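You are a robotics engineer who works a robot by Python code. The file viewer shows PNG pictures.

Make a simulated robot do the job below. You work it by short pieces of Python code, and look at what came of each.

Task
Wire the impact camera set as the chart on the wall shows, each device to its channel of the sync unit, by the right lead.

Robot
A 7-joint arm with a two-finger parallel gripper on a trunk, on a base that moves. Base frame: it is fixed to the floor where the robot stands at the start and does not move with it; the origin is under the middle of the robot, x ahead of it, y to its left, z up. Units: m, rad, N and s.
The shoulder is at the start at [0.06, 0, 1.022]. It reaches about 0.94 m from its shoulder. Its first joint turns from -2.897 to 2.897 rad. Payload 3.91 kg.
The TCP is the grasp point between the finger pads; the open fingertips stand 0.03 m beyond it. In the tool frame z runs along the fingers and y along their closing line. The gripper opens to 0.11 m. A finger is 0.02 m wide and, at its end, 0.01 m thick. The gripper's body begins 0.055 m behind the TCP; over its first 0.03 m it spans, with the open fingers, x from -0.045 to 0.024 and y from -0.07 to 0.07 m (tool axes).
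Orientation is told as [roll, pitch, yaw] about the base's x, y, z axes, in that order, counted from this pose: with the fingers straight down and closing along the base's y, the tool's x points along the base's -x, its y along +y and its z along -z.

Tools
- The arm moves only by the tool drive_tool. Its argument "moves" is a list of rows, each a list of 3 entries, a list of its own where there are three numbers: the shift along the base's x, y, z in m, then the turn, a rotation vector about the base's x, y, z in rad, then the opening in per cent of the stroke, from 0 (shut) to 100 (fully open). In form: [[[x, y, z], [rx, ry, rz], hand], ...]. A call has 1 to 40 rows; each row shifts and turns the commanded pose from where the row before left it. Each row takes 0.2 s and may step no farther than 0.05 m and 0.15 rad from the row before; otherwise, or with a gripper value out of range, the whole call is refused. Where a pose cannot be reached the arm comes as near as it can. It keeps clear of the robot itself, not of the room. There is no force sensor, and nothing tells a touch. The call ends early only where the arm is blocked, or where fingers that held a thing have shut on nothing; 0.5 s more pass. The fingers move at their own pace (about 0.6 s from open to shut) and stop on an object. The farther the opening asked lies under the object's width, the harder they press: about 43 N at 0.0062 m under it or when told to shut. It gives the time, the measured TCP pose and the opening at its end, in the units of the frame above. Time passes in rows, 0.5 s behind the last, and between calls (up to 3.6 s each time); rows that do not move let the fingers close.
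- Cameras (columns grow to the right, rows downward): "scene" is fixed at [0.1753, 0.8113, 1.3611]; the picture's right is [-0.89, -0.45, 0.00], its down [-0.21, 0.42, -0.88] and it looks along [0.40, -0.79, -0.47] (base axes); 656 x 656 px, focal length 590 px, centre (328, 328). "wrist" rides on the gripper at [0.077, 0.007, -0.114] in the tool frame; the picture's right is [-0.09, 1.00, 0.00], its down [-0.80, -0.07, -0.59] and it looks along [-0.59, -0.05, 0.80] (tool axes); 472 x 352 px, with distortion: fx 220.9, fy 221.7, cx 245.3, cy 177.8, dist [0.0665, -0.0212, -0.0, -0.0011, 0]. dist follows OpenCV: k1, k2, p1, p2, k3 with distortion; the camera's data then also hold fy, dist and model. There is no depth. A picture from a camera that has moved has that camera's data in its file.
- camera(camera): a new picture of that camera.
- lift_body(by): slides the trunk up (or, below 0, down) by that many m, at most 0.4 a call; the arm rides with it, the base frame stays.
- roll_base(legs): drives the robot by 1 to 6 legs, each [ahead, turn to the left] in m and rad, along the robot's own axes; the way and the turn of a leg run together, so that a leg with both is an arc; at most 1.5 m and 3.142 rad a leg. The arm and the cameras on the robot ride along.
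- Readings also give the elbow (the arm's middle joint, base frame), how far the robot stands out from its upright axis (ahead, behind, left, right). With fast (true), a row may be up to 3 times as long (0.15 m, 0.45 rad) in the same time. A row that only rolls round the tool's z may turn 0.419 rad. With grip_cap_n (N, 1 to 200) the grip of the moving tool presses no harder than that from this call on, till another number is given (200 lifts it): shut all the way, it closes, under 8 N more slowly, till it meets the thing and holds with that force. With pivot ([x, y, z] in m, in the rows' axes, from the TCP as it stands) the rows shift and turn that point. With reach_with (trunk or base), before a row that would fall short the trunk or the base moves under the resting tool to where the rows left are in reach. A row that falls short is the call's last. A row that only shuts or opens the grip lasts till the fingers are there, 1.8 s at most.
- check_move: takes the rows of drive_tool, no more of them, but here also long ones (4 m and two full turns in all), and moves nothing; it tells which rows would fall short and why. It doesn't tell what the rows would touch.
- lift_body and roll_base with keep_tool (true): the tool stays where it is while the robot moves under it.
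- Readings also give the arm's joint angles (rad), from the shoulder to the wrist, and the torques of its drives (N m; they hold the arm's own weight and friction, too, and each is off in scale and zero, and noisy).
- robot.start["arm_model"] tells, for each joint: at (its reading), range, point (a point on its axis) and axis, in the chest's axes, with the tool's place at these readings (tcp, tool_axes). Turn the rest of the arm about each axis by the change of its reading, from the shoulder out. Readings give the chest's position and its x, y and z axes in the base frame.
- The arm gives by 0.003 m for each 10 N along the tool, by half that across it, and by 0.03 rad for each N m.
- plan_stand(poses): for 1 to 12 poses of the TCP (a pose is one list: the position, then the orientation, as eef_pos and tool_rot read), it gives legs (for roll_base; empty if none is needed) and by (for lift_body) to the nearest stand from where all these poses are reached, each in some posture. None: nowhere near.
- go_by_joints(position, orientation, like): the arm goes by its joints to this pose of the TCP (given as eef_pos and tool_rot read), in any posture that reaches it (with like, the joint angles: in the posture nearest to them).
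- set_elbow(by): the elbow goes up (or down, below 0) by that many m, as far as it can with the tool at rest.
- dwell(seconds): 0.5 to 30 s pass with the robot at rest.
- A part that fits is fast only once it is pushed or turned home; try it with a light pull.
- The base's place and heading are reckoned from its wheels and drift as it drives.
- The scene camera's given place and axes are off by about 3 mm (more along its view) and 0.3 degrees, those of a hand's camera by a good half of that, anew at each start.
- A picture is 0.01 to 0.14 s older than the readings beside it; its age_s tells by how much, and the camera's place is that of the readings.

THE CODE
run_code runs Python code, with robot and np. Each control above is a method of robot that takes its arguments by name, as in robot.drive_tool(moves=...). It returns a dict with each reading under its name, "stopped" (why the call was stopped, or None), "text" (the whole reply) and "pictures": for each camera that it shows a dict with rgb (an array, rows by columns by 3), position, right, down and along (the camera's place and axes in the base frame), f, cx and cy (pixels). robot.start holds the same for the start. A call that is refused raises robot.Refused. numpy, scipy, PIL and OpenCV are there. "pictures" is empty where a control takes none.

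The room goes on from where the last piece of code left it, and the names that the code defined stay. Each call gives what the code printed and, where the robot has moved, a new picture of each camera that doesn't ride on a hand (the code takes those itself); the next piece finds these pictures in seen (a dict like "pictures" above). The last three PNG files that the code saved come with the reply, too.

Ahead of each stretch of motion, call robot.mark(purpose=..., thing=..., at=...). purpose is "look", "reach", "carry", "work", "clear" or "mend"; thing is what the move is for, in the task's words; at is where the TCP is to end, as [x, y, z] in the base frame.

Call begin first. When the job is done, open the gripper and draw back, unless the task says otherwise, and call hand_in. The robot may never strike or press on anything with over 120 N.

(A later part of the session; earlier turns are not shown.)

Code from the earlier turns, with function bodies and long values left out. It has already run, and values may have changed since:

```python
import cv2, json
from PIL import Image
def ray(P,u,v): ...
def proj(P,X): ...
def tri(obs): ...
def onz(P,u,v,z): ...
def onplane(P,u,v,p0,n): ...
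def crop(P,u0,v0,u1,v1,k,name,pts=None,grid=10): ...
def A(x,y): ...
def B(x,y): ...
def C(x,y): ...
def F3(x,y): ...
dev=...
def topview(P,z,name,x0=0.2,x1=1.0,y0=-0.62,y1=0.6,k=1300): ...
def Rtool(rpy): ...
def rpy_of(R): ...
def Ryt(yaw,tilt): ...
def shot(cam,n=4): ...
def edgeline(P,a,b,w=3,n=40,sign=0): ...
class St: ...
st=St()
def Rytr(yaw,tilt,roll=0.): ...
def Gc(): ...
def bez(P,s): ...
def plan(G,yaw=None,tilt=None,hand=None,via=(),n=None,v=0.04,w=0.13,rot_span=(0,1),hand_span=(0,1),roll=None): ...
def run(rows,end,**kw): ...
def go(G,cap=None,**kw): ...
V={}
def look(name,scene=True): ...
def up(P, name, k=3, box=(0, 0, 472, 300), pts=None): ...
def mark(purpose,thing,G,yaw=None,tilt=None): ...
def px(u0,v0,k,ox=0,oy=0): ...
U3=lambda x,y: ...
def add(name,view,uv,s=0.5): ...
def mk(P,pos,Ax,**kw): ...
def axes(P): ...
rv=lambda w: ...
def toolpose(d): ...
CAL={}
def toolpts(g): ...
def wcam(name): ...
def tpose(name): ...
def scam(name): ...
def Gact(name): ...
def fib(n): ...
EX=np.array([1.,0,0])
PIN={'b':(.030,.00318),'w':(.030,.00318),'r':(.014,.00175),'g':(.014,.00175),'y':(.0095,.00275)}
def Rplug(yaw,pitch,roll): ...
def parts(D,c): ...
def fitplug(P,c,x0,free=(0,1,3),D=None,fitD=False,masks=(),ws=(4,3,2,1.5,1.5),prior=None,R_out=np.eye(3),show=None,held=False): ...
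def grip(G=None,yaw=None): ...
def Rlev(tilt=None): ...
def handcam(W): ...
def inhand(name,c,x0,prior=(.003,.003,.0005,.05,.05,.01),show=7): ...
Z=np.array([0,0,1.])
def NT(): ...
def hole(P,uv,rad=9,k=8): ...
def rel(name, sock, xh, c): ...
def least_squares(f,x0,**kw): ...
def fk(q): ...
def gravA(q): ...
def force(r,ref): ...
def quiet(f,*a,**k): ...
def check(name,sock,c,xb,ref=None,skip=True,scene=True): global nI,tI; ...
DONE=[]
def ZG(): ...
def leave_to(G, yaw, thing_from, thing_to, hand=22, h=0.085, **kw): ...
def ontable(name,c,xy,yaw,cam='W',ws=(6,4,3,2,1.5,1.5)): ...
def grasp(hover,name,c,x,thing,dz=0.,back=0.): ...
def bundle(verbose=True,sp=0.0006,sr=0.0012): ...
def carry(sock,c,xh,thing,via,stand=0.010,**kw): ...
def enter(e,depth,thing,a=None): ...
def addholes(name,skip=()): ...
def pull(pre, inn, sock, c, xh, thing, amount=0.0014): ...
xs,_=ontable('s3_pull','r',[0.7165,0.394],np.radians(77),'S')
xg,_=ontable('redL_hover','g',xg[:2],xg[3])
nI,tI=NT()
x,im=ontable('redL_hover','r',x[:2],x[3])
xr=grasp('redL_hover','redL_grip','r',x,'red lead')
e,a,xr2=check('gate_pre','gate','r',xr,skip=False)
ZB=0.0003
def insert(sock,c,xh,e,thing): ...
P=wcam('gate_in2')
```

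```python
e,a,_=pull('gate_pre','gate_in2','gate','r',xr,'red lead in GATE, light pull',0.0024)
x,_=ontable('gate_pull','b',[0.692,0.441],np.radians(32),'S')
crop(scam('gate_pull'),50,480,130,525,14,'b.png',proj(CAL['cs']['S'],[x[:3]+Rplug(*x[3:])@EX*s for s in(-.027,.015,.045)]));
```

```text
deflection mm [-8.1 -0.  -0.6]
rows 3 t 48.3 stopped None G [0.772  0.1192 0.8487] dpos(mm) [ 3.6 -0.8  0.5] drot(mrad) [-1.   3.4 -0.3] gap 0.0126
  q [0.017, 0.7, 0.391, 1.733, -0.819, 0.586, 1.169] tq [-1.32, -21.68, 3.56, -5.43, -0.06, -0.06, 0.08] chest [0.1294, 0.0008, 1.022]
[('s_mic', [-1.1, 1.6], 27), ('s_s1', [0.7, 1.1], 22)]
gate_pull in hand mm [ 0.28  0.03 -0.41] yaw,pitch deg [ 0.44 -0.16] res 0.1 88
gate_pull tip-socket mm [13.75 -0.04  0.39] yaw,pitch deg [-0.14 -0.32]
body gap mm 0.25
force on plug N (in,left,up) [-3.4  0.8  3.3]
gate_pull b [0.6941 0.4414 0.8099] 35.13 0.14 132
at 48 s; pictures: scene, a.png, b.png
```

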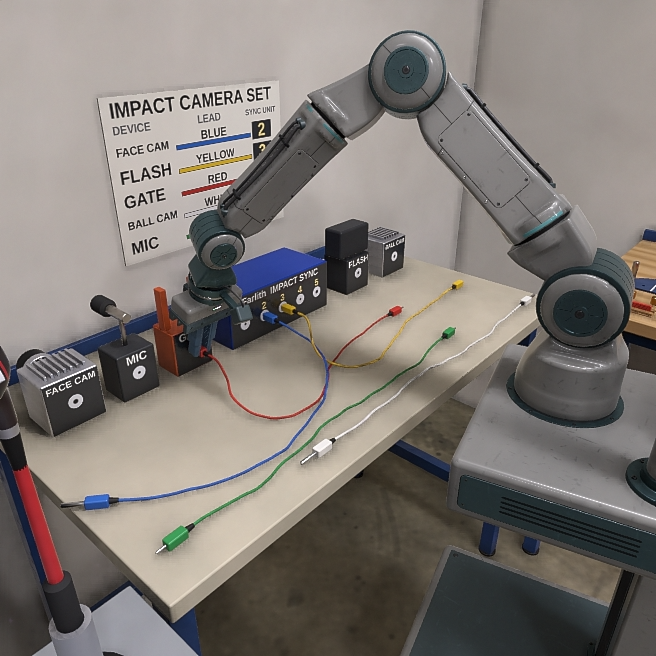

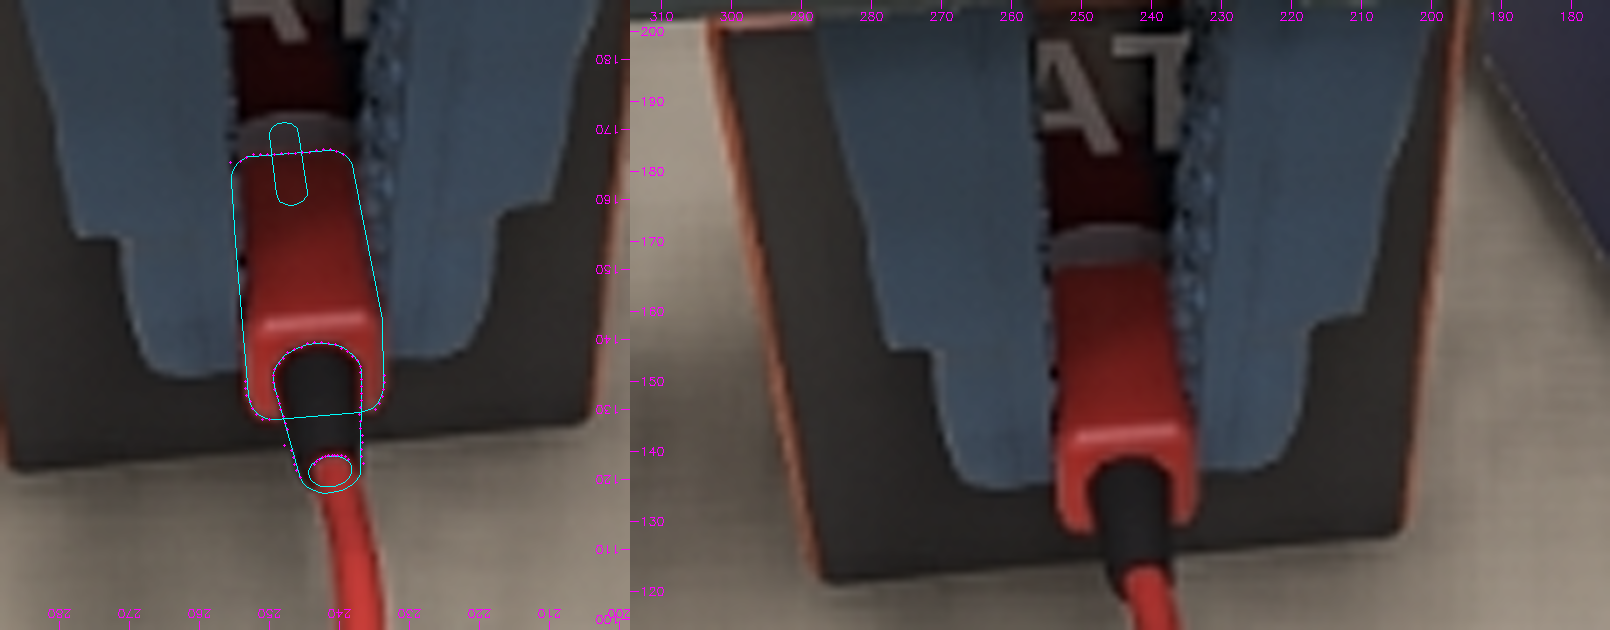

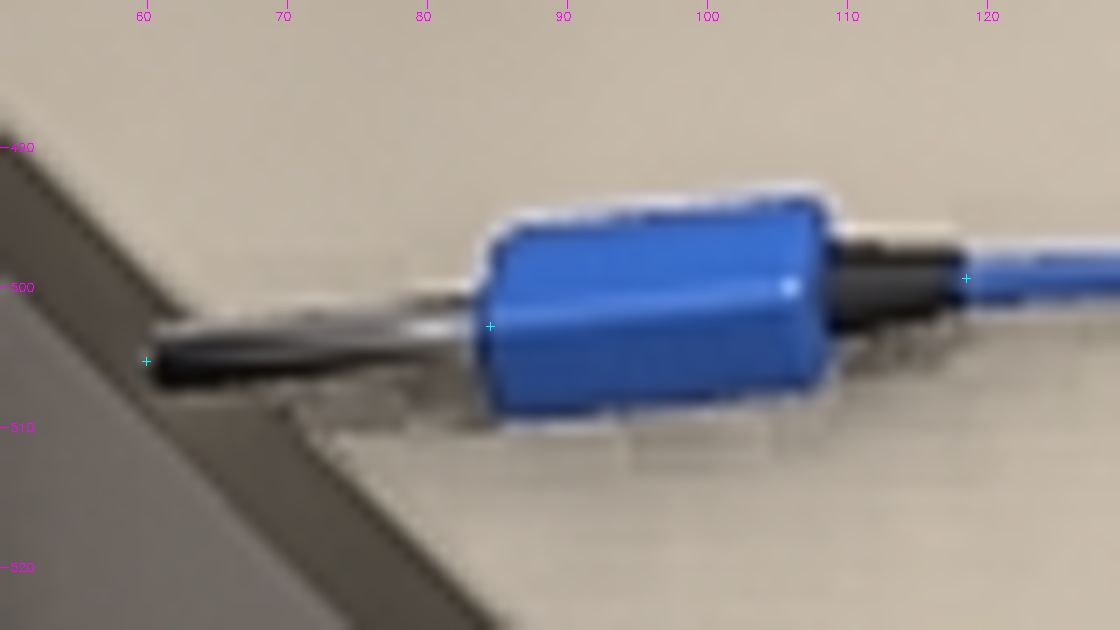

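```python
DONE.append('gate')
def hover_at(x,name,c,frm,to,hand=24,h=0.04):
    global nI,tI
    d=np.array([np.cos(x[3]),np.sin(x[3]),0])
    leave_to(x[:3]+Z*h-d*0.008,x[3],frm,to,hand=hand)
    W=quiet(look,name); addholes(name,skip=tuple('s_'+s for s in DONE))
    x2,im=ontable(name,c,x[:2],x[3])
    add('p_'+name,name,proj(wcam(name),x2[:3]),.2); add('p_'+name,'S',proj(CAL['cs']['S'],x[:3]),.3); bundle(name); nI,tI=NT()
    x2,im=ontable(name,c,x2[:2],x2[3])
    Image.fromarray(np.hstack([im[::-1,::-1][15:615],up(W,None,2)])).save('b.png'); return x2
x=hover_at(x,'blueL_hover','b','red lead','blue lead')
```

```text
rows 1 t 49.0 stopped None G [0.772  0.1192 0.8487] dpos(mm) [1.  2.7 0.1] drot(mrad) [-1.3  2.5  1.7] gap 0.0264
  q [0.014, 0.695, 0.387, 1.74, -0.82, 0.585, 1.175] tq [0.45, -20.41, 2.3, -5.41, -0.21, -0.17, 0.06] chest [0.1301, -0.0003, 1.0209]
every row is in reach
rows 16 t 52.7 stopped None G [0.6875 0.4368 0.8499] dpos(mm) [0.7 2.  0.7] drot(mrad) [-2.5 -2.9  0.5] gap 0.0264
  q [-0.307, 0.894, 0.684, 1.497, -0.925, 0.702, 0.75] tq [-0.02, -21.55, 4.86, -5.61, -0.15, -0.11, 0.03] chest [0.1301, 0.0, 1.0204]
[('s_face', [0.4, 1.2], 57)]
blueL_hover b [0.6954 0.4422 0.8099] 35.16 0.14 160
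cost 43.0 n 272 zt,hp,hs,yaw,d,pitch [ 0.8044  0.0055  0.0429 -0.258   0.7349  0.0499]
blueL_hover rms 0.02 [] [-0.4 -0.3 -0.7  0.2  0.4 -0.3]
rolled rms 0.23 [('p_yL', array([-1. , -0.3]))] [ 0.2 -0.3  0.  -0.3 -0.5  0.1]
blueL_hover b [0.6945 0.4416 0.8099] 35.13 0.13 162
at 53 s; pictures: scene, b.png
```

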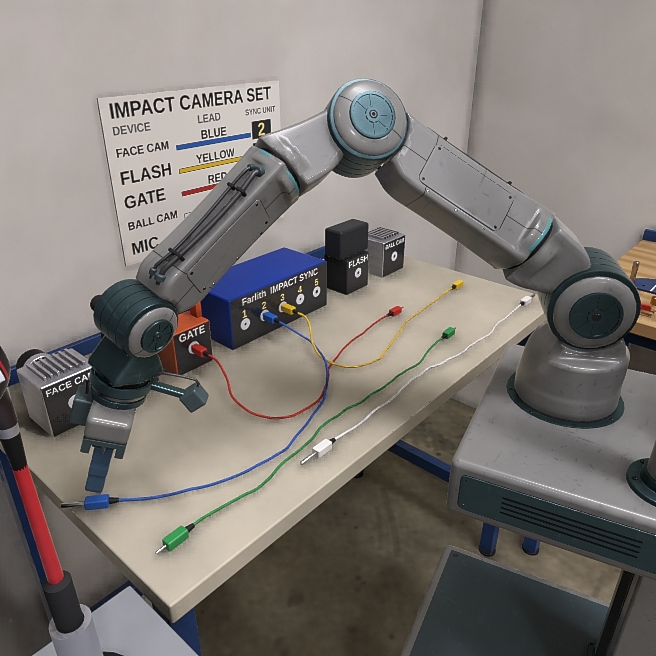

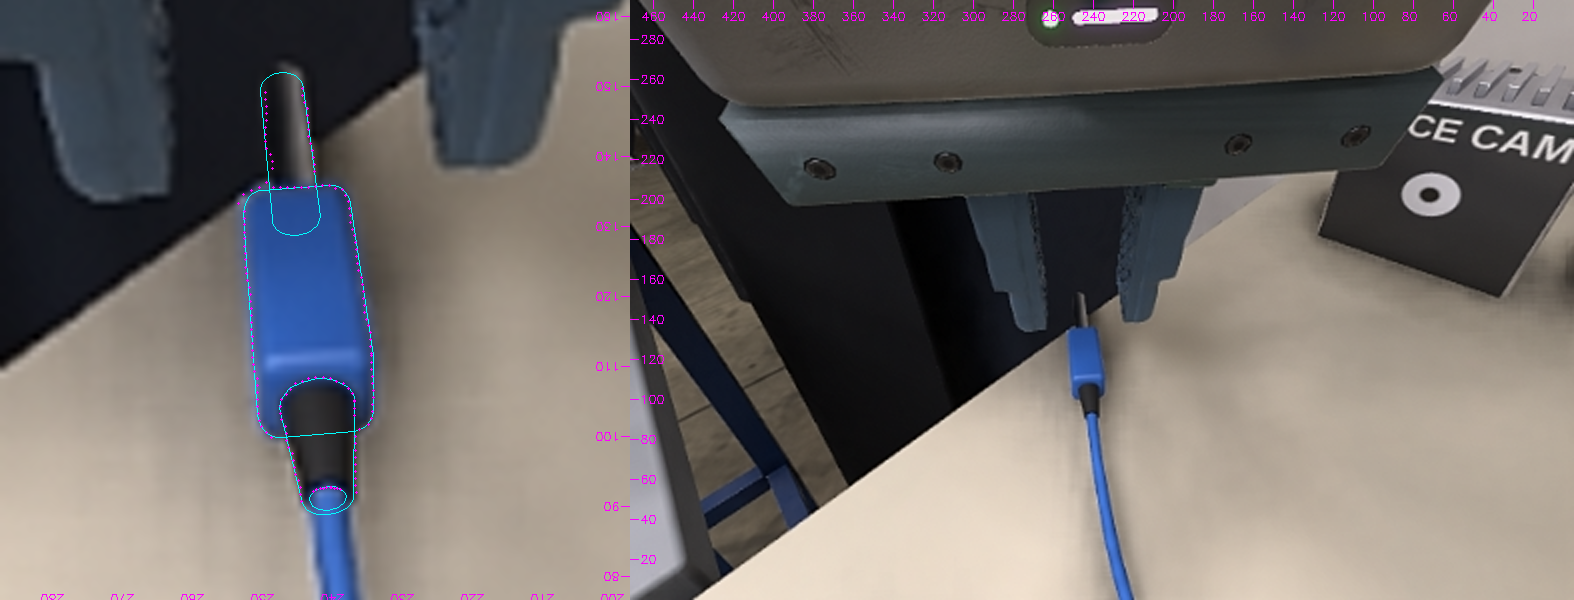

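```python
xb=grasp('blueL_hover','blueL_grip','b',x,'blue lead')
assert 0.0115<st.r['finger_gap']<0.0145 and abs(xb[0])<0.002
carry('face','b',xb,'blue lead to FACE CAM',lambda g0,G:[g0+Z*0.05,G-nI*0.05+Z*0.02],v=0.025)
e,a,xb2=check('face_pre','face','b',xb,skip=False); P=wcam('face_pre'); up(V['face_pre']['W'],'b.png',pts=proj(P,[v for k,v in CAL['X'].items() if k[0]=='t']));
```

```text
off [ 1.0034  1.3716 -0.1102]
rows 7 t 54.5 stopped None G [0.6934 0.4402 0.811 ] dpos(mm) [ 1.1  0.9 -0.2] drot(mrad) [-2.5 -2.9  1.1] gap 0.0126
  q [-0.34, 0.958, 0.63, 1.475, -0.96, 0.648, 0.775] tq [0.1, -22.56, 4.78, -5.28, -0.22, -0.2, 0.06] chest [0.1301, -0.0001, 1.0204]
z0 -0.0012022576245859229
blueL_grip in hand mm [-0.33 -0.   -1.13] yaw,pitch deg [0.13 0.23] res 0.14 113
every row is in reach
rows 12 t 57.4 stopped None G [0.7927 0.3405 0.8485] dpos(mm) [ 0.7  0.8 -0.3] drot(mrad) [1.  3.9 5. ] gap 0.0126
  q [-0.367, 0.958, 0.428, 1.223, -0.792, 0.915, 1.311] tq [-0.02, -24.33, 2.73, -6.09, -0.43, -0.1, 0.1] chest [0.128, -0.0003, 1.0224]
[('s_face', [-0.3, 0.5], 45), ('s_mic', [-0.0, 0.5], 18)]
face_pre in hand mm [-0.32 -0.01 -1.08] yaw,pitch deg [0.42 0.61] res 0.09 115
face_pre tip-socket mm [-10.07   0.09   0.46] yaw,pitch deg [0.14 0.39]
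body gap mm 40.07
at 57 s; pictures: scene, a.png, b.png
```

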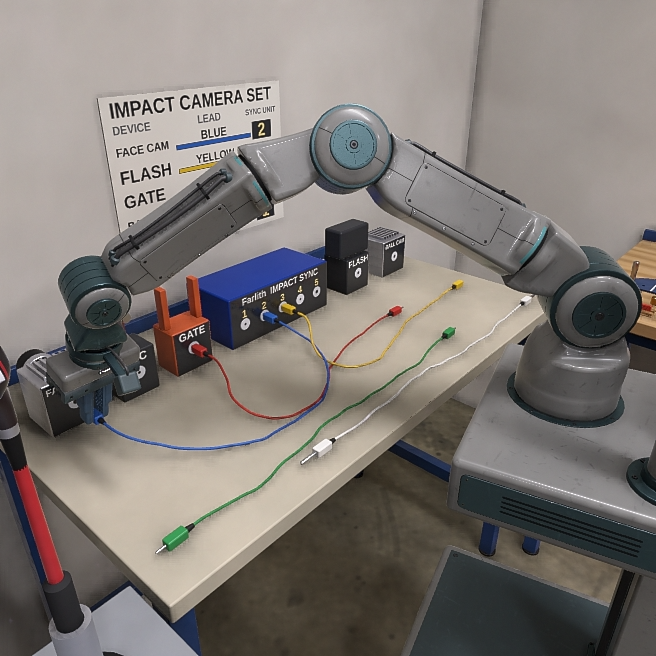

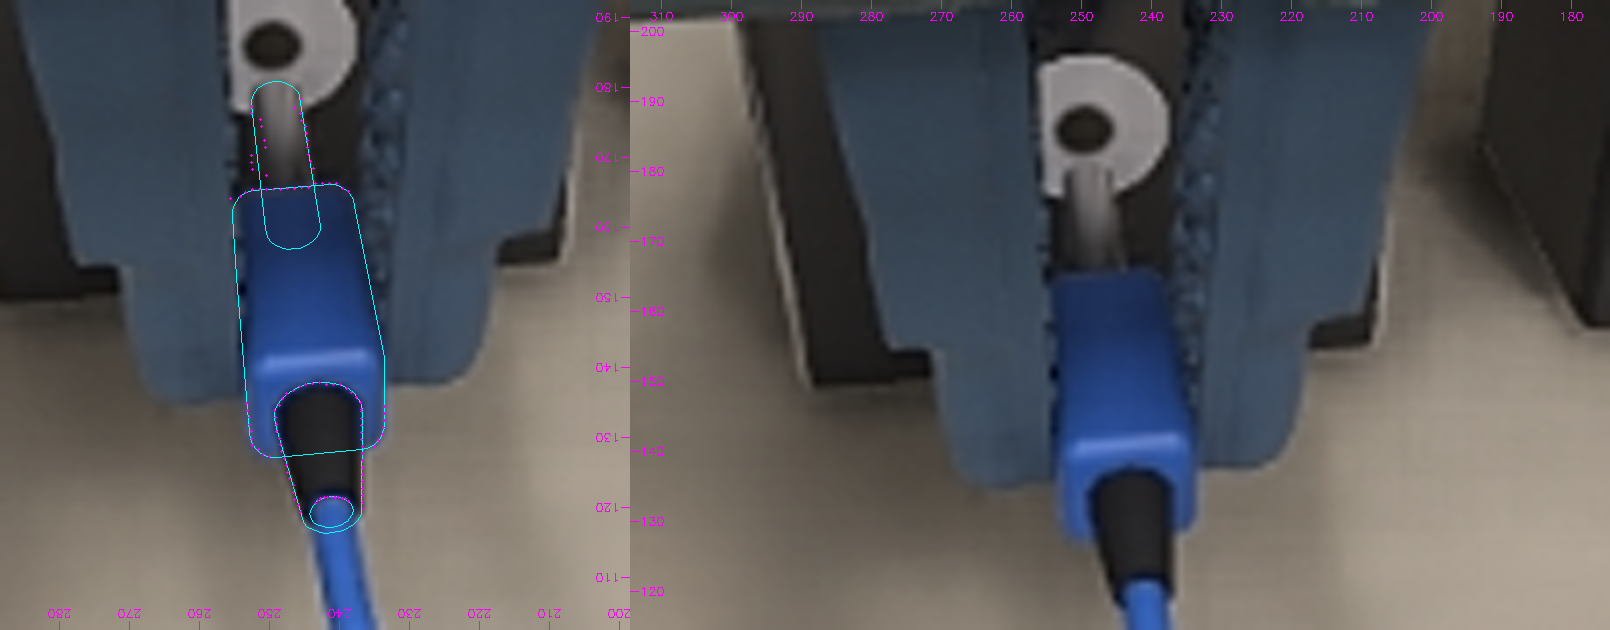

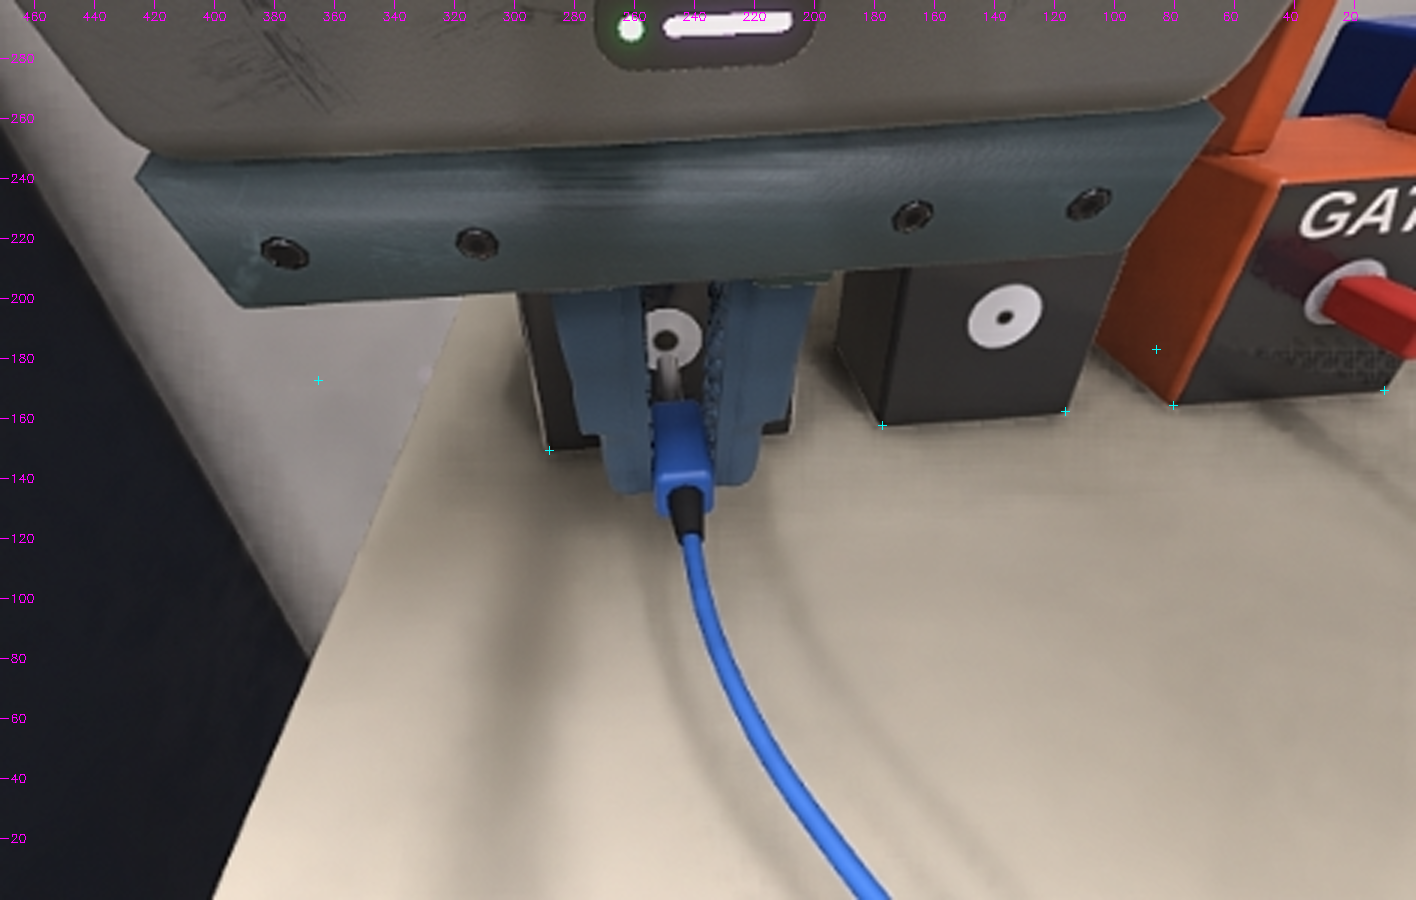

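```python
def ringvis(name):
    # rows of ring seen above the plug's front edge
    im=V[name]['W']['flt'][158:182,243:250].mean(1); g=cv2.resize(im[:,None,:],None,fx=1,fy=10,interpolation=cv2.INTER_CUBIC)[:,0]
    m=g.min(1); d=np.gradient(m); i=np.argmax(d[40:120])+40; j=np.argmin(d[i+10:i+100])+i+10
    return round((j-i)/10,1)
insert('face','b',xb,e,'blue lead into FACE CAM')
print({k:ringvis(k) for k in('s2_in2','s2_in3','s2_in4','s2_pull','s3_in2','s3_pull2','gate_in2','gate_pull','face_in2') if k in V})
```

```text
rows 5 t 58.7 stopped None G [0.8073 0.3366 0.8483] dpos(mm) [0.6 1.4 1.1] drot(mrad) [0.8 3.  5. ] gap 0.0126
  q [-0.358, 0.986, 0.428, 1.166, -0.785, 0.934, 1.272] tq [-0.58, -24.67, 2.6, -5.85, -0.42, -0.23, 0.06] chest [0.128, -0.0005, 1.0225]
[('s_mic', [1.0, 0.7], 19)]
face_in1 in hand mm [-0.37  0.02 -1.06] yaw,pitch deg [0.45 0.44] res 0.08 113
face_in1 tip-socket mm [4.86 0.1  0.69] yaw,pitch deg [0.16 0.29]
body gap mm 25.14
force on plug N (in,left,up) [-0.5  0.1 -0.1]
rows 8 t 60.4 stopped None G [0.8392 0.3282 0.8498] dpos(mm) [-7.   3.5 -0.6] drot(mrad) [ 1.4 16.3  4. ] gap 0.0126
  q [-0.344, 1.051, 0.438, 1.031, -0.756, 0.991, 1.182] tq [4.85, -27.51, -1.0, -11.3, -2.7, -2.1, -0.08] chest [0.1278, 0.0021, 1.0222]
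[('s_mic', [0.4, -0.5], 22)]
face_in2 in hand mm [-0.5  -0.02 -1.16] yaw,pitch deg [ 0.14 -0.06] res 0.1 92
face_in2 tip-socket mm [29.67  0.27  0.37] yaw,pitch deg [ 0.08 -1.01]
body gap mm 0.33
force on plug N (in,left,up) [15.2  4.1 -0.9]
{'s2_in2': np.float64(7.6), 's2_in3': np.float64(5.6), 's2_in4': np.float64(5.6), 's2_pull': np.float64(6.4), 's3_in2': np.float64(6.4), 's3_pull2': np.float64(6.8), 'gate_in2': np.float64(6.0), 'gate_pull': np.float64(6.0), 'face_in2': np.float64(5.5)}
at 60 s; pictures: scene, a.png
```

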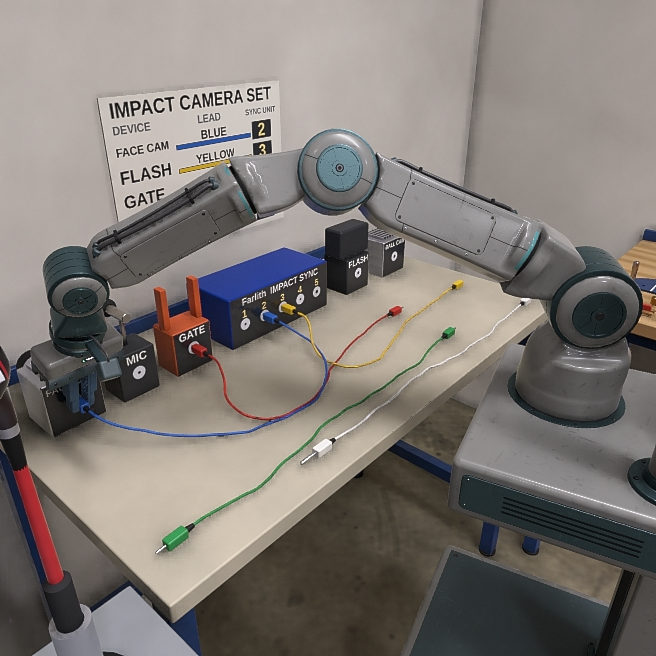

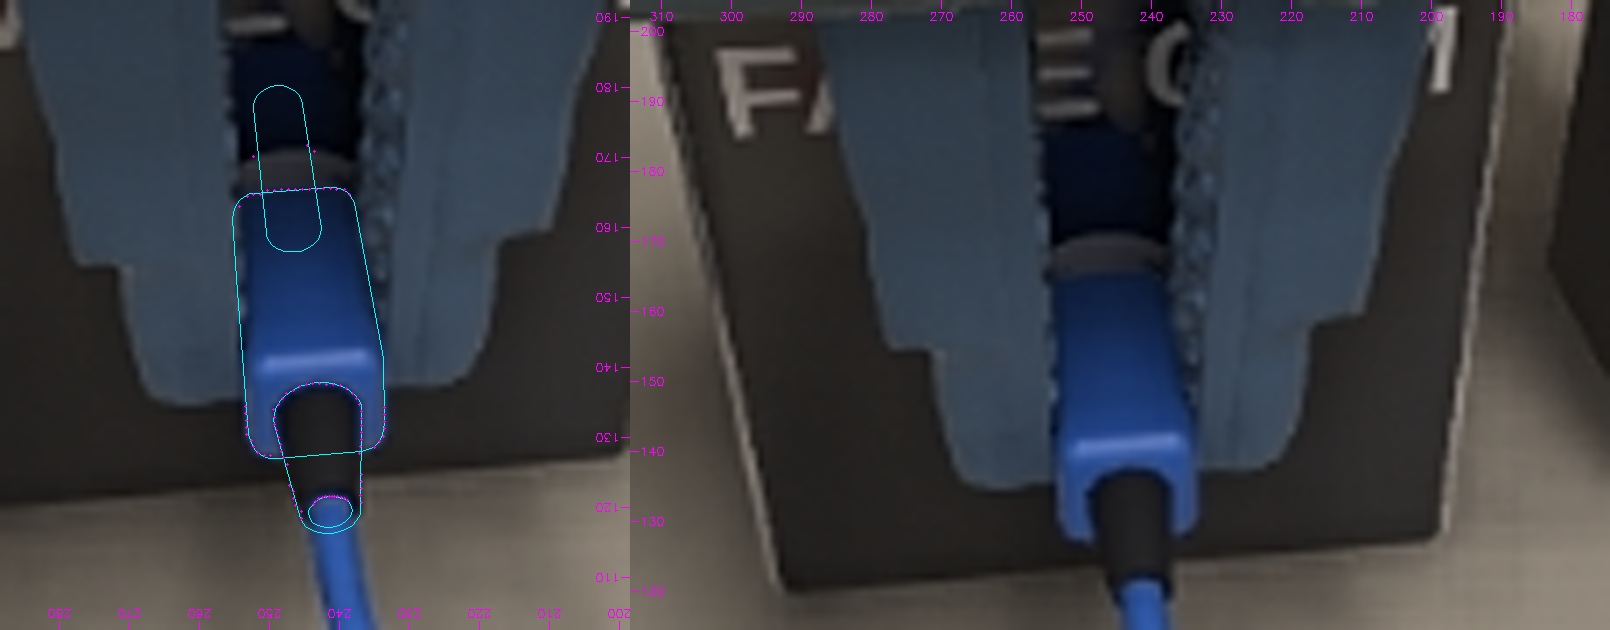

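```python
e,a,_=pull('face_pre','face_in2','face','b',xb,'blue lead in FACE CAM, light pull',0.0022)
print(ringvis('face_pull'))
assert e[0]>0.0289 and ringvis('face_pull')<6.8
DONE.append('face')
x,_=ontable('face_pull','g',CAL['X']['p_gL'],np.radians(77.5),'S')
x=hover_at(x,'greenL_hover','g','blue lead','green lead')
```

```text
deflection mm [-8.1  0.3 -0.3]
rows 3 t 61.3 stopped None G [0.8293 0.3311 0.8493] dpos(mm) [ 3.   0.8 -0.2] drot(mrad) [ 0.4 -2.1  3.3] gap 0.0126
  q [-0.351, 1.03, 0.426, 1.07, -0.77, 0.96, 1.211] tq [-0.93, -25.54, 2.93, -6.1, -0.17, 0.37, 0.16] chest [0.1298, 0.0013, 1.0226]
[('s_mic', [-0.5, 0.3], 22)]
face_pull in hand mm [-0.36  0.73 -1.26] yaw,pitch deg [2.71 0.06] res 0.18 97
face_pull tip-socket mm [30.01  0.89  0.4 ] yaw,pitch deg [0.02 0.16]
body gap mm -0.01
force on plug N (in,left,up) [-2.  -0.5  0.8]
5.9
face_pull g [0.5656 0.4433 0.8098] 77.45 0.1 115
rows 1 t 62.2 stopped None G [0.8293 0.3311 0.8493] dpos(mm) [-0.   1.1 -0.8] drot(mrad) [ 2.  -3.6  5. ] gap 0.0268
  q [-0.353, 1.028, 0.424, 1.073, -0.77, 0.958, 1.213] tq [-0.53, -25.06, 2.83, -6.73, -0.29, -0.02, 0.0] chest [0.1287, -0.0, 1.022]
every row is in reach
rows 21 t 66.9 stopped None G [0.5638 0.4355 0.8498] dpos(mm) [ 0.5  0.4 -0.2] drot(mrad) [-1.7 -2.5  1.2] gap 0.0268
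  q [-0.11, 0.869, 0.958, 1.819, -0.951, 0.604, 0.168] tq [0.47, -18.96, 6.73, -4.27, -0.15, -0.42, 0.06] chest [0.1286, 0.0001, 1.0219]
[]
greenL_hover g [0.5646 0.4419 0.8098] 77.81 0.15 142
cost 46.5 n 284 zt,hp,hs,yaw,d,pitch [ 0.8043  0.0054  0.043  -0.2582  0.7349  0.0499]
greenL_hover rms 0.05 [] [ 0.4  0.4  0.4  0.1 -0.1 -0. ]
greenL_hover g [0.5652 0.4427 0.8097] 77.81 0.16 142
at 67 s; pictures: scene, a.png, b.png
```

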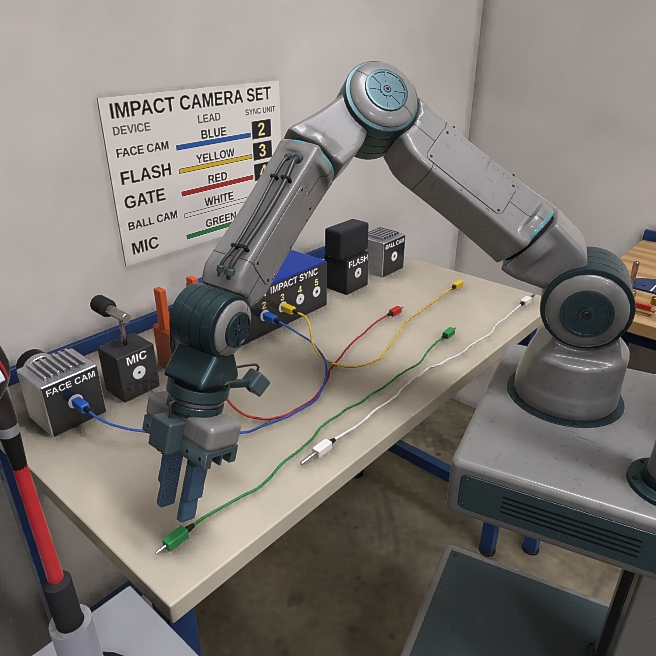

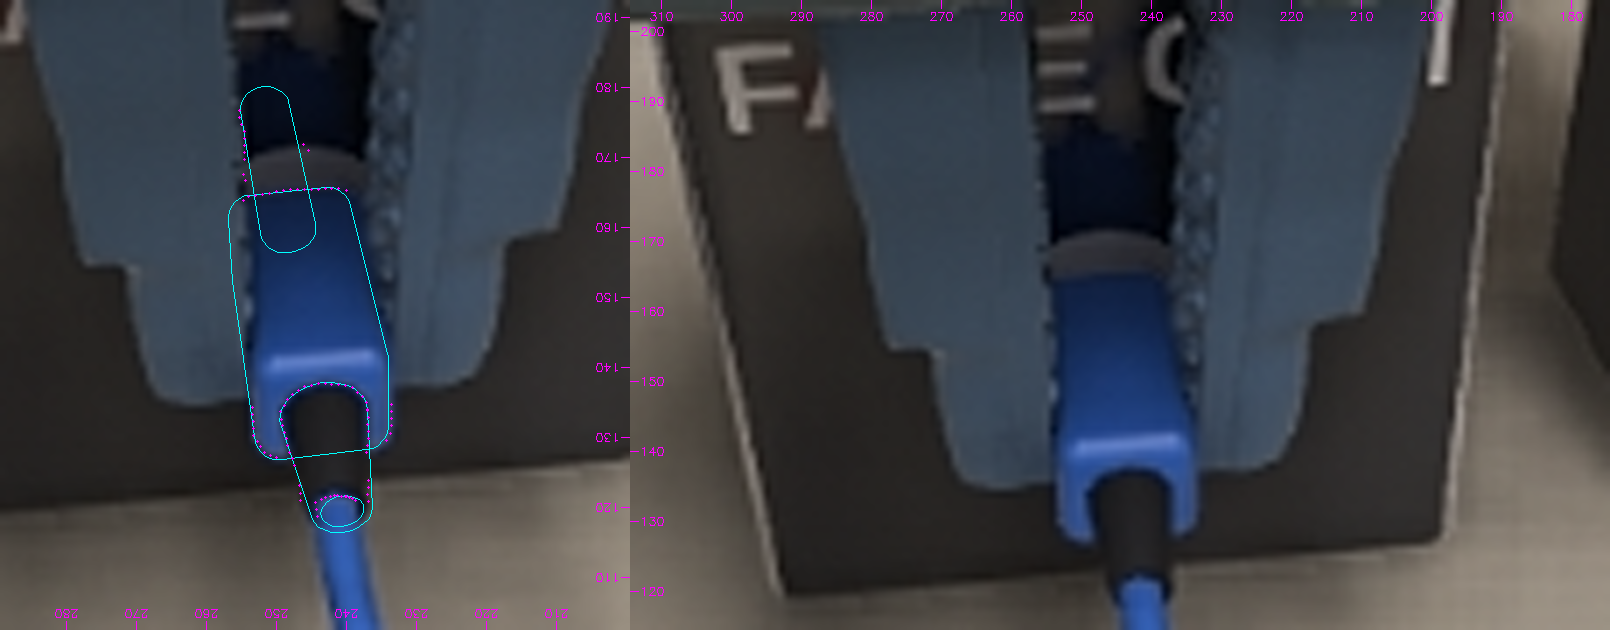

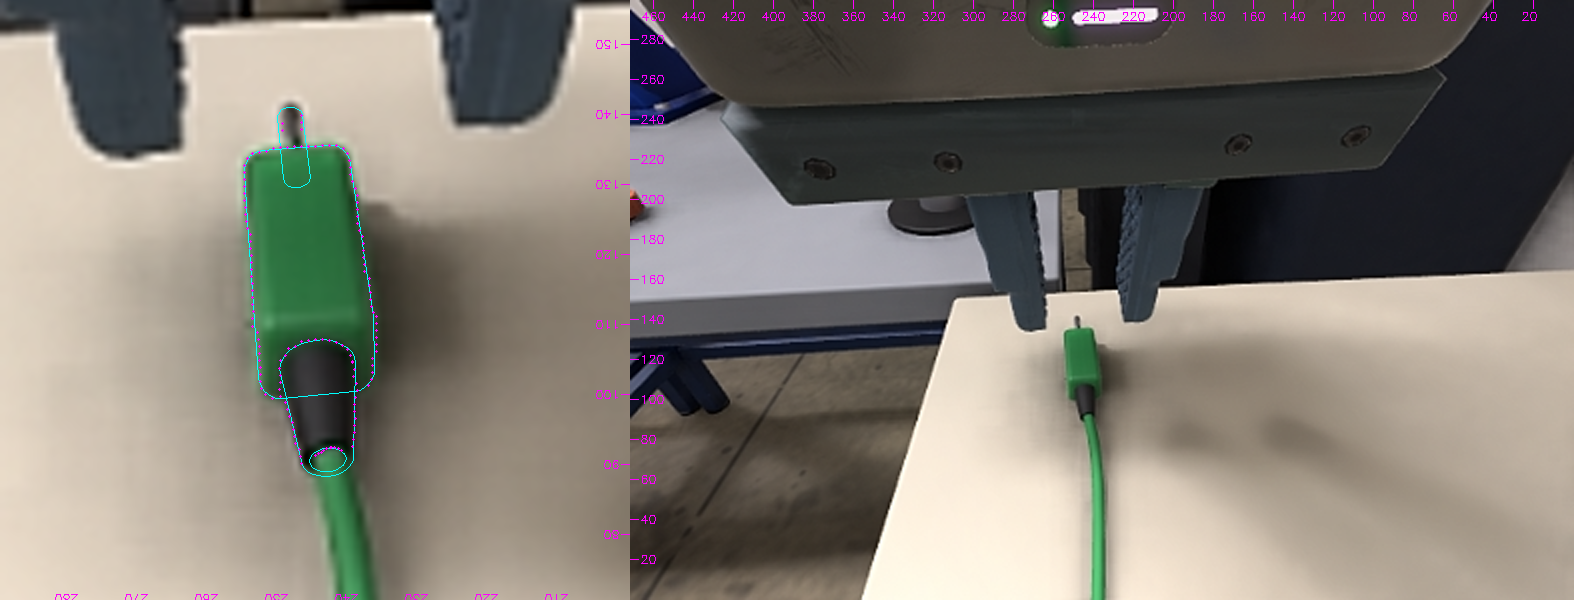

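```python
def check(name,sock,c,xb,ref=None,skip=True,scene=True):
    global nI,tI
    W=quiet(look,name,scene); addholes(name,skip=tuple('s_'+s for s in DONE)+(('s_'+sock,) if skip else ())); quiet(bundle,False); nI,tI=NT()
    xb=xb.copy(); xb[1]=0; xb[3]=0.004
    x,im=inhand(name,c,xb,prior=(.003,.00005,.0002,.0005,.005,.01)); x[3]=0; e,a=rel(name,sock,x,c); print('body gap mm',round((PIN[c][0]-e[0])*1e3,2))
    if ref: force(st.r,V[ref]['r'])
    Image.fromarray(np.hstack([im[::-1,::-1],up(W,None,7,(175,115,315,205))])).save('a.png'); return e,a,x
def showpre(name):
    P=wcam(name); pts=[X for k,X in CAL['X'].items() if k[0]=='t' and (X-P['position'])@P['along']>.62*np.linalg.norm(X-P['position'])]
    up(V[name]['W'],'b.png',pts=proj(P,pts))
xg=grasp('greenL_hover','greenL_grip','g',x,'green lead')
assert 0.0115<st.r['finger_gap']<0.0145 and abs(xg[0])<0.002
carry('mic','g',xg,'green lead to MIC',lambda g0,G:[g0+Z*0.11-tI*0.02,(g0+G)/2+Z*0.12-tI*0.02,G-nI*0.045+Z*0.045])
e,a,xg2=check('mic_pre','mic','g',xg,skip=False); showpre('mic_pre')
```

```text
off [ 1.0367  0.5892 -0.0414]
rows 7 t 68.7 stopped None G [0.5641 0.4421 0.8108] dpos(mm) [1.2 1.3 0.5] drot(mrad) [-1.2 -0.7  5.8] gap 0.0127
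  q [-0.164, 0.93, 0.894, 1.803, -1.023, 0.552, 0.211] tq [-0.14, -19.25, 6.41, -4.14, -0.1, -0.33, 0.04] chest [0.1287, 0.0001, 1.0216]
z0 -0.0011744902256349832
greenL_grip in hand mm [-0.34 -0.15 -1.01] yaw,pitch deg [0.16 0.41] res 0.1 95
every row is in reach
rows 21 t 73.4 stopped None G [0.7803 0.2303 0.8483] dpos(mm) [ 0.3  2.2 -0.2] drot(mrad) [-1.9  3.7  4.2] gap 0.0127
  q [-0.178, 0.799, 0.414, 1.545, -0.824, 0.735, 1.293] tq [-0.16, -21.46, 2.61, -6.48, -0.4, -0.11, 0.06] chest [0.1294, 0.001, 1.0216]
[('s_mic', [0.7, -0.8], 20)]
mic_pre in hand mm [-0.27 -0.12 -0.92] yaw,pitch deg [0.23 0.67] res 0.13 96
mic_pre tip-socket mm [-10.14   0.44   0.81] yaw,pitch deg [0.13 0.54]
body gap mm 24.14
at 73 s; pictures: scene, a.png, b.png
```

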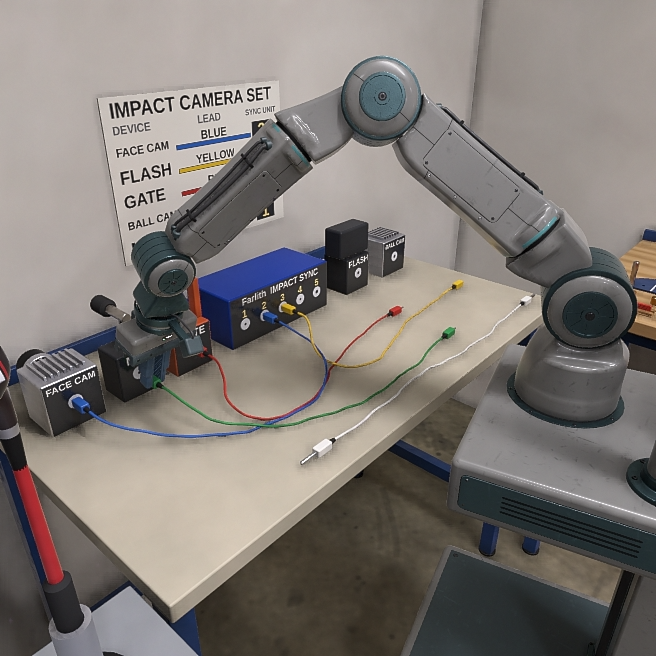

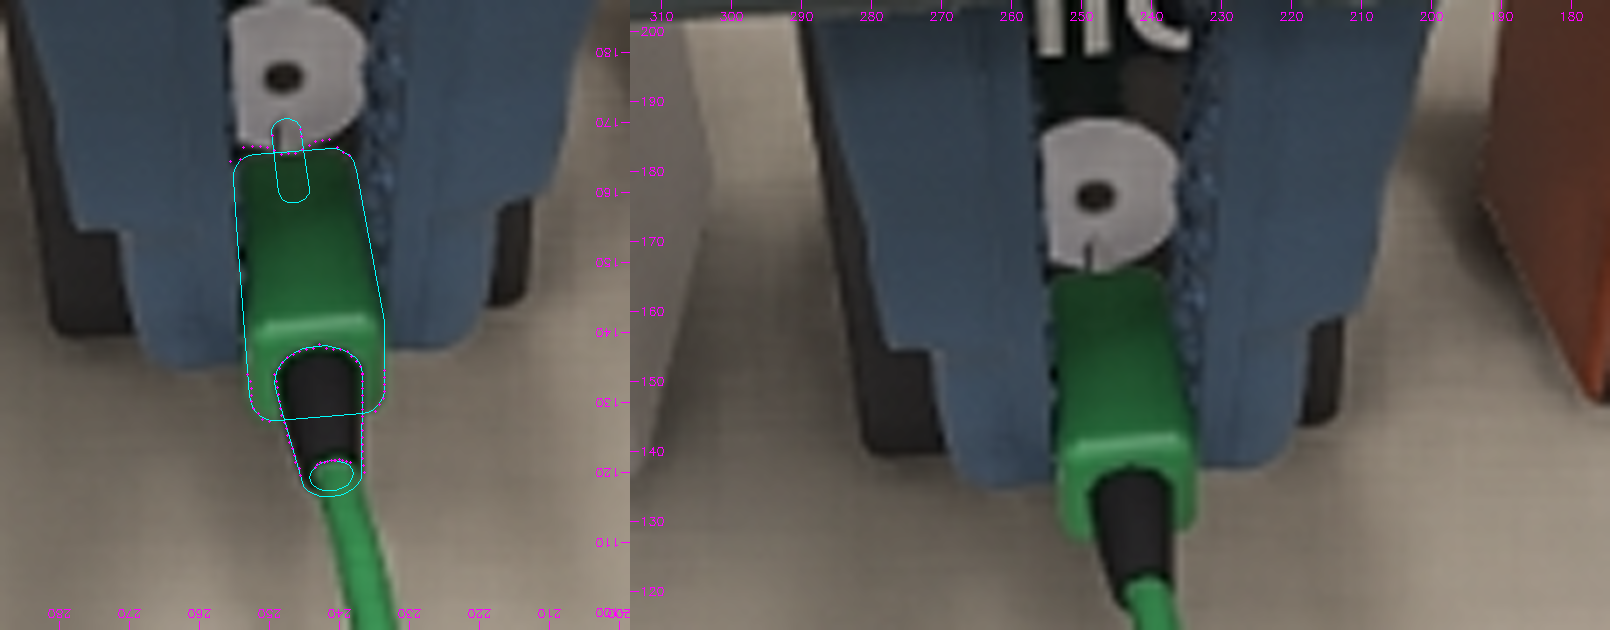

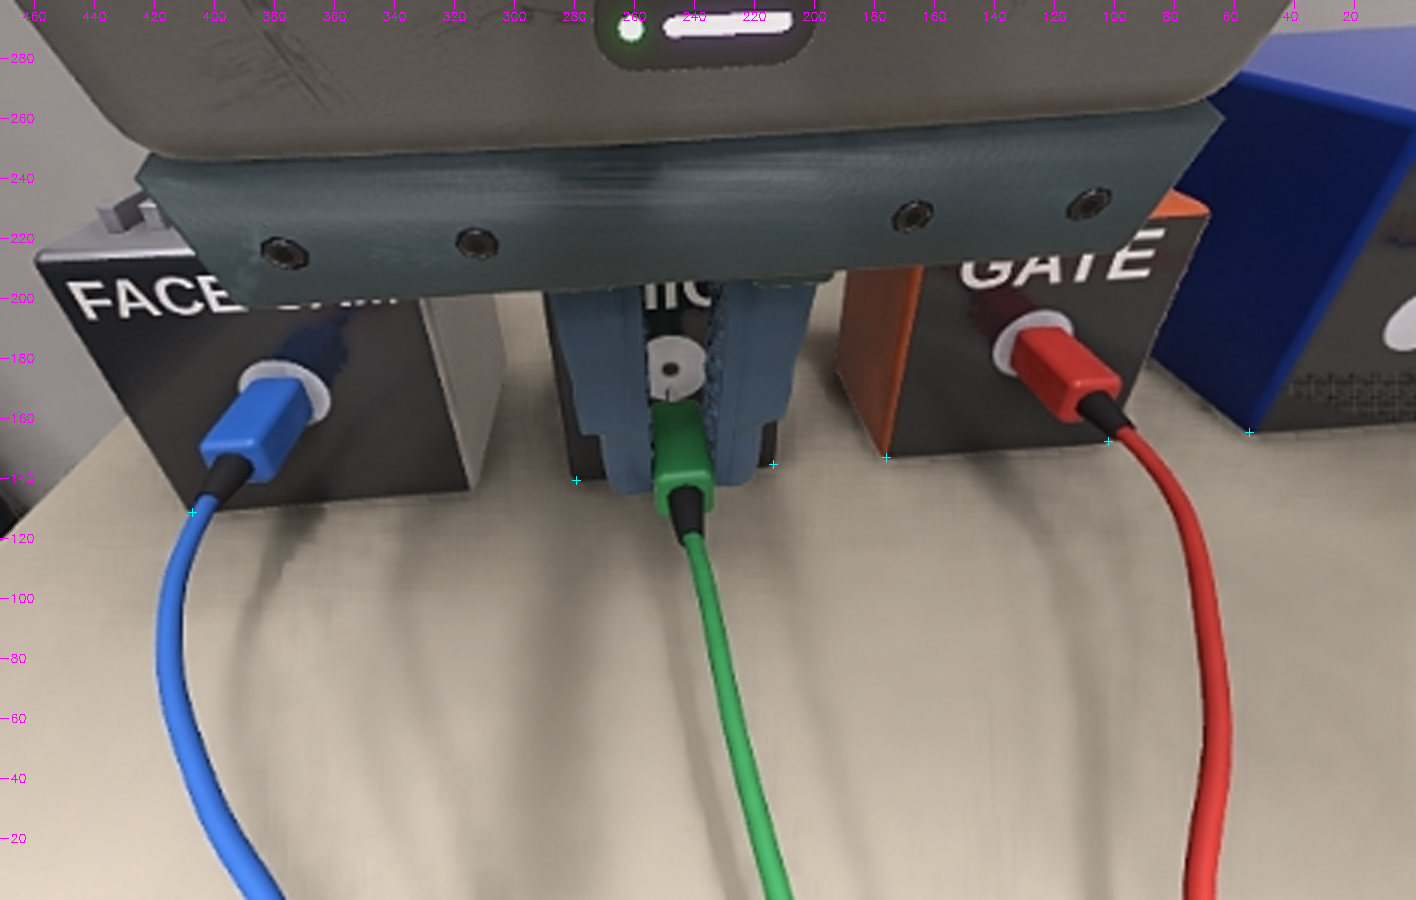

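```python
COL={'s1':'g','s2':'b','s3':'y','s4':'r','s5':'w','face':'b','mic':'g','gate':'r','flash':'y','ball':'w'}
def seated(name,sock,show=None):
    P=wcam(name); c=COL[sock]; X=CAL['X']['s_'+sock]; ce=X-nI*0.0153
    d=ce-P['position']
    if d@P['along']<.62*np.linalg.norm(d): return None
    uv=proj(P,[ce-nI*.028,X])
    if uv[:,0].min()<14 or uv[:,0].max()>458 or uv[:,1].max()>190 or uv[:,1].min()<10: return None
    Rn=Rplug(CAL['yaw'],0,0); Pl=mk(P,(P['position']-ce)@Rn,Rn.T@axes(P))
    keep=PIN[c]; PIN[c]=(0.0005,0.0002)
    try: x,rms,n,im=fitplug(Pl,c,np.zeros(6),free=(1,2,3,4,5),ws=(3,2,1.5,1.5),prior=(.003,.003,.003,.01,.01,.01),show=show)
    finally: PIN[c]=keep
    f=x[:3]+Rplug(*x[3:6])@EX*.0153
    return proj(Pl,f),f-EX*.0153,x[3:6],rms,im
for v,s in[('s3_pre','s2'),('s3_in2','s2'),('gate_pre','s2'),('mic_pre','face'),('mic_pre','gate')]:
    r_=seated(v,s)
    if r_: print(v,s,(r_[0]-proj(wcam(v),CAL['X']['s_'+s])).round(2),(r_[1]*1e3).round(2),np.degrees(r_[2]).round(1),r_[3].round(2))
```

```text
s3_pre s2 [-0.1   0.47] [-0.   -0.17  0.49] [-0.1  0.9 -0.3] 0.09
s3_in2 s2 [-0.05  0.33] [-0.   -0.1   0.33] [ 0.   0.3 -0.3] 0.13
mic_pre face [0.08 0.59] [-0.   -0.14  0.61] [0.  0.1 0.1] 0.09
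mic_pre gate [0.41 0.52] [-0.    0.53  0.59] [ 0.5  0.3 -0.1] 0.12
at 73 s; pictures: none, as the robot has not moved
```

```python
_addholes=addholes
def addholes(name,skip=()):
    _addholes(name,skip)
    for s in DONE:
        try: r_=seated(name,s)
        except Exception: r_=None
        if r_ and r_[3]<.2 and np.abs(r_[1]).max()<.003 and not(205<r_[0][0]<285):
            P=wcam(name); X=CAL['X']['s_'+s]; add('s_'+s,name,r_[0]-(proj(P,X+Z*.00045)-proj(P,X)),.3)
addholes('mic_pre',skip=tuple('s_'+s for s in DONE)); bundle('mic_pre'); nI,tI=NT()
xm=(xg+xg2)/2; xm[3]=0; e,a=rel('mic_pre','mic',xm,'g')
if insert('mic','g',xg,e,'green lead into MIC'): print(ringvis('mic_in2'))
```

```text
[('s_mic', [0.0, -0.0], 20)]
cost 48.1 n 290 zt,hp,hs,yaw,d,pitch [ 0.8043  0.0054  0.043  -0.2582  0.735   0.0499]
mic_pre rms 0.08 [] [-0.1 -0.6  0.7 -0.2 -0.1 -0.3]
mic_pre tip-socket mm [-10.47   0.42   0.87] yaw,pitch deg [0.12 0.41]
rows 5 t 74.9 stopped None G [0.7952 0.2259 0.8477] dpos(mm) [-0.4  2.4  0.8] drot(mrad) [0.3 1.  3.2] gap 0.0127
  q [-0.164, 0.824, 0.417, 1.497, -0.813, 0.747, 1.255] tq [1.04, -21.75, 1.89, -6.45, -0.81, -0.4, 0.06] chest [0.1291, 0.0008, 1.0216]
[]
mic_in1 in hand mm [-0.5  -0.06 -0.91] yaw,pitch deg [0.24 0.36] res 0.11 96
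mic_in1 tip-socket mm [ 3.71 -0.19  0.88] yaw,pitch deg [0.07 0.26]
body gap mm 10.29
force on plug N (in,left,up) [ 1.4 -0.9 -0.6]
rows 5 t 76.1 stopped None G [0.8116 0.2216 0.8492] dpos(mm) [-6.3  4.5  0.3] drot(mrad) [-0.2 17.7  3.6] gap 0.0127
  q [-0.15, 0.852, 0.431, 1.442, -0.789, 0.782, 1.206] tq [4.6, -25.46, -0.27, -13.16, -2.79, -2.27, -0.03] chest [0.1266, 0.0003, 1.0219]
[]
mic_in2 in hand mm [-0.6  -0.06 -0.96] yaw,pitch deg [0.23 0.09] res 0.1 82
mic_in2 tip-socket mm [13.44 -0.12  0.66] yaw,pitch deg [ 0.03 -0.88]
body gap mm 0.56
force on plug N (in,left,up) [16.6  3.1  0.4]
5.8
at 76 s; pictures: scene, a.png
```

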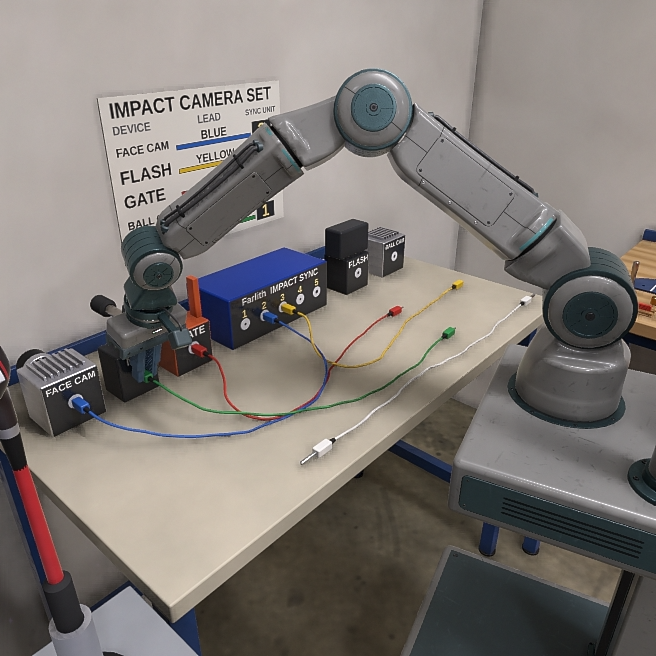

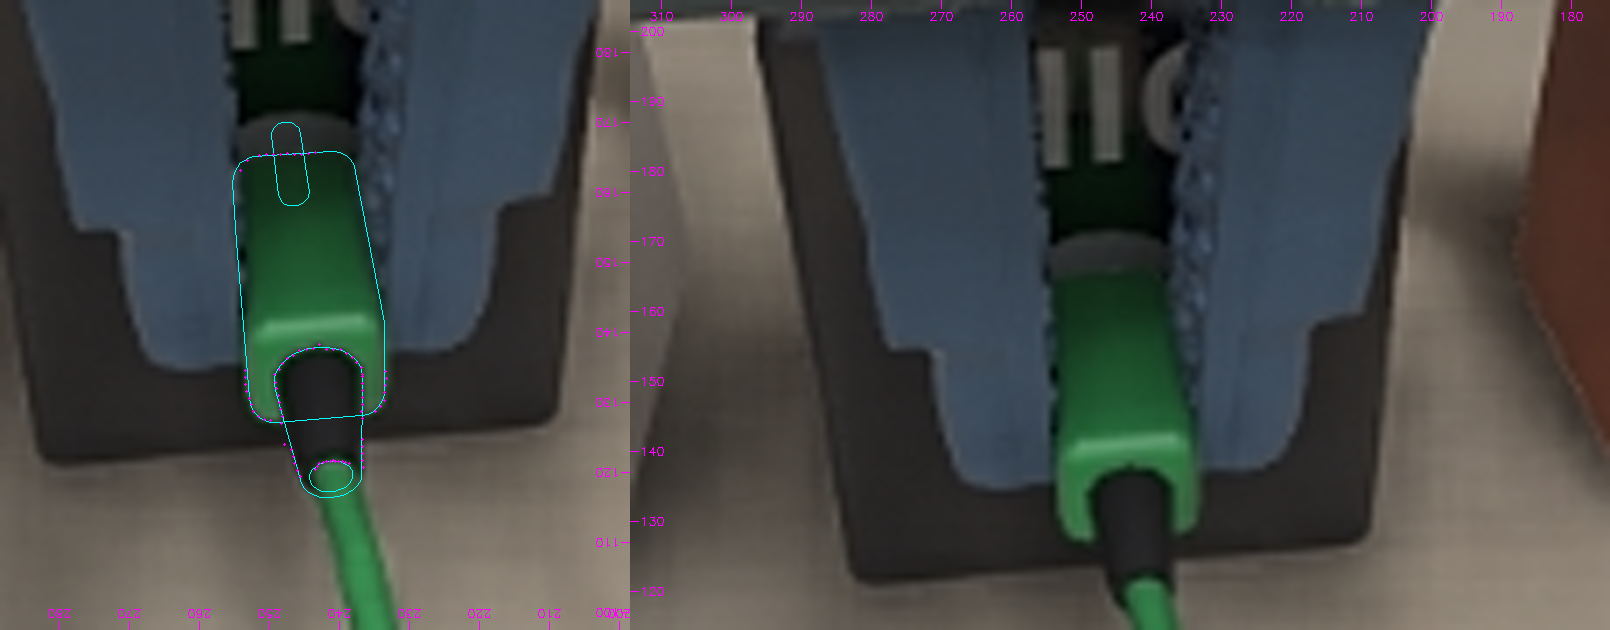

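```python
e,a,_=pull('mic_pre','mic_in2','mic','g',xg,'green lead in MIC, light pull',0.0022)
print(ringvis('mic_pull'))
topview(scam('mic_pull'),CAL['zt']+.005,'a.png');
```

```text
deflection mm [-8.3 -0.1 -0.5]
rows 3 t 76.8 stopped None G [0.8014 0.2241 0.8485] dpos(mm) [ 2.3 -0.1  0.4] drot(mrad) [ 1.8 -0.4  5.9] gap 0.0127
  q [-0.145, 0.843, 0.442, 1.47, -0.827, 0.761, 1.244] tq [0.5, -22.48, 1.94, -5.46, -0.33, 0.44, 0.12] chest [0.1294, 0.0014, 1.0219]
[]
mic_pull in hand mm [-0.61 -0.03 -0.94] yaw,pitch deg [0.23 0.18] res 0.1 86
mic_pull tip-socket mm [13.06 -0.11  0.86] yaw,pitch deg [0.16 0.11]
body gap mm 0.94
force on plug N (in,left,up) [-2.4 -3.2  1.3]
6.1
at 77 s; pictures: scene, a.png
```

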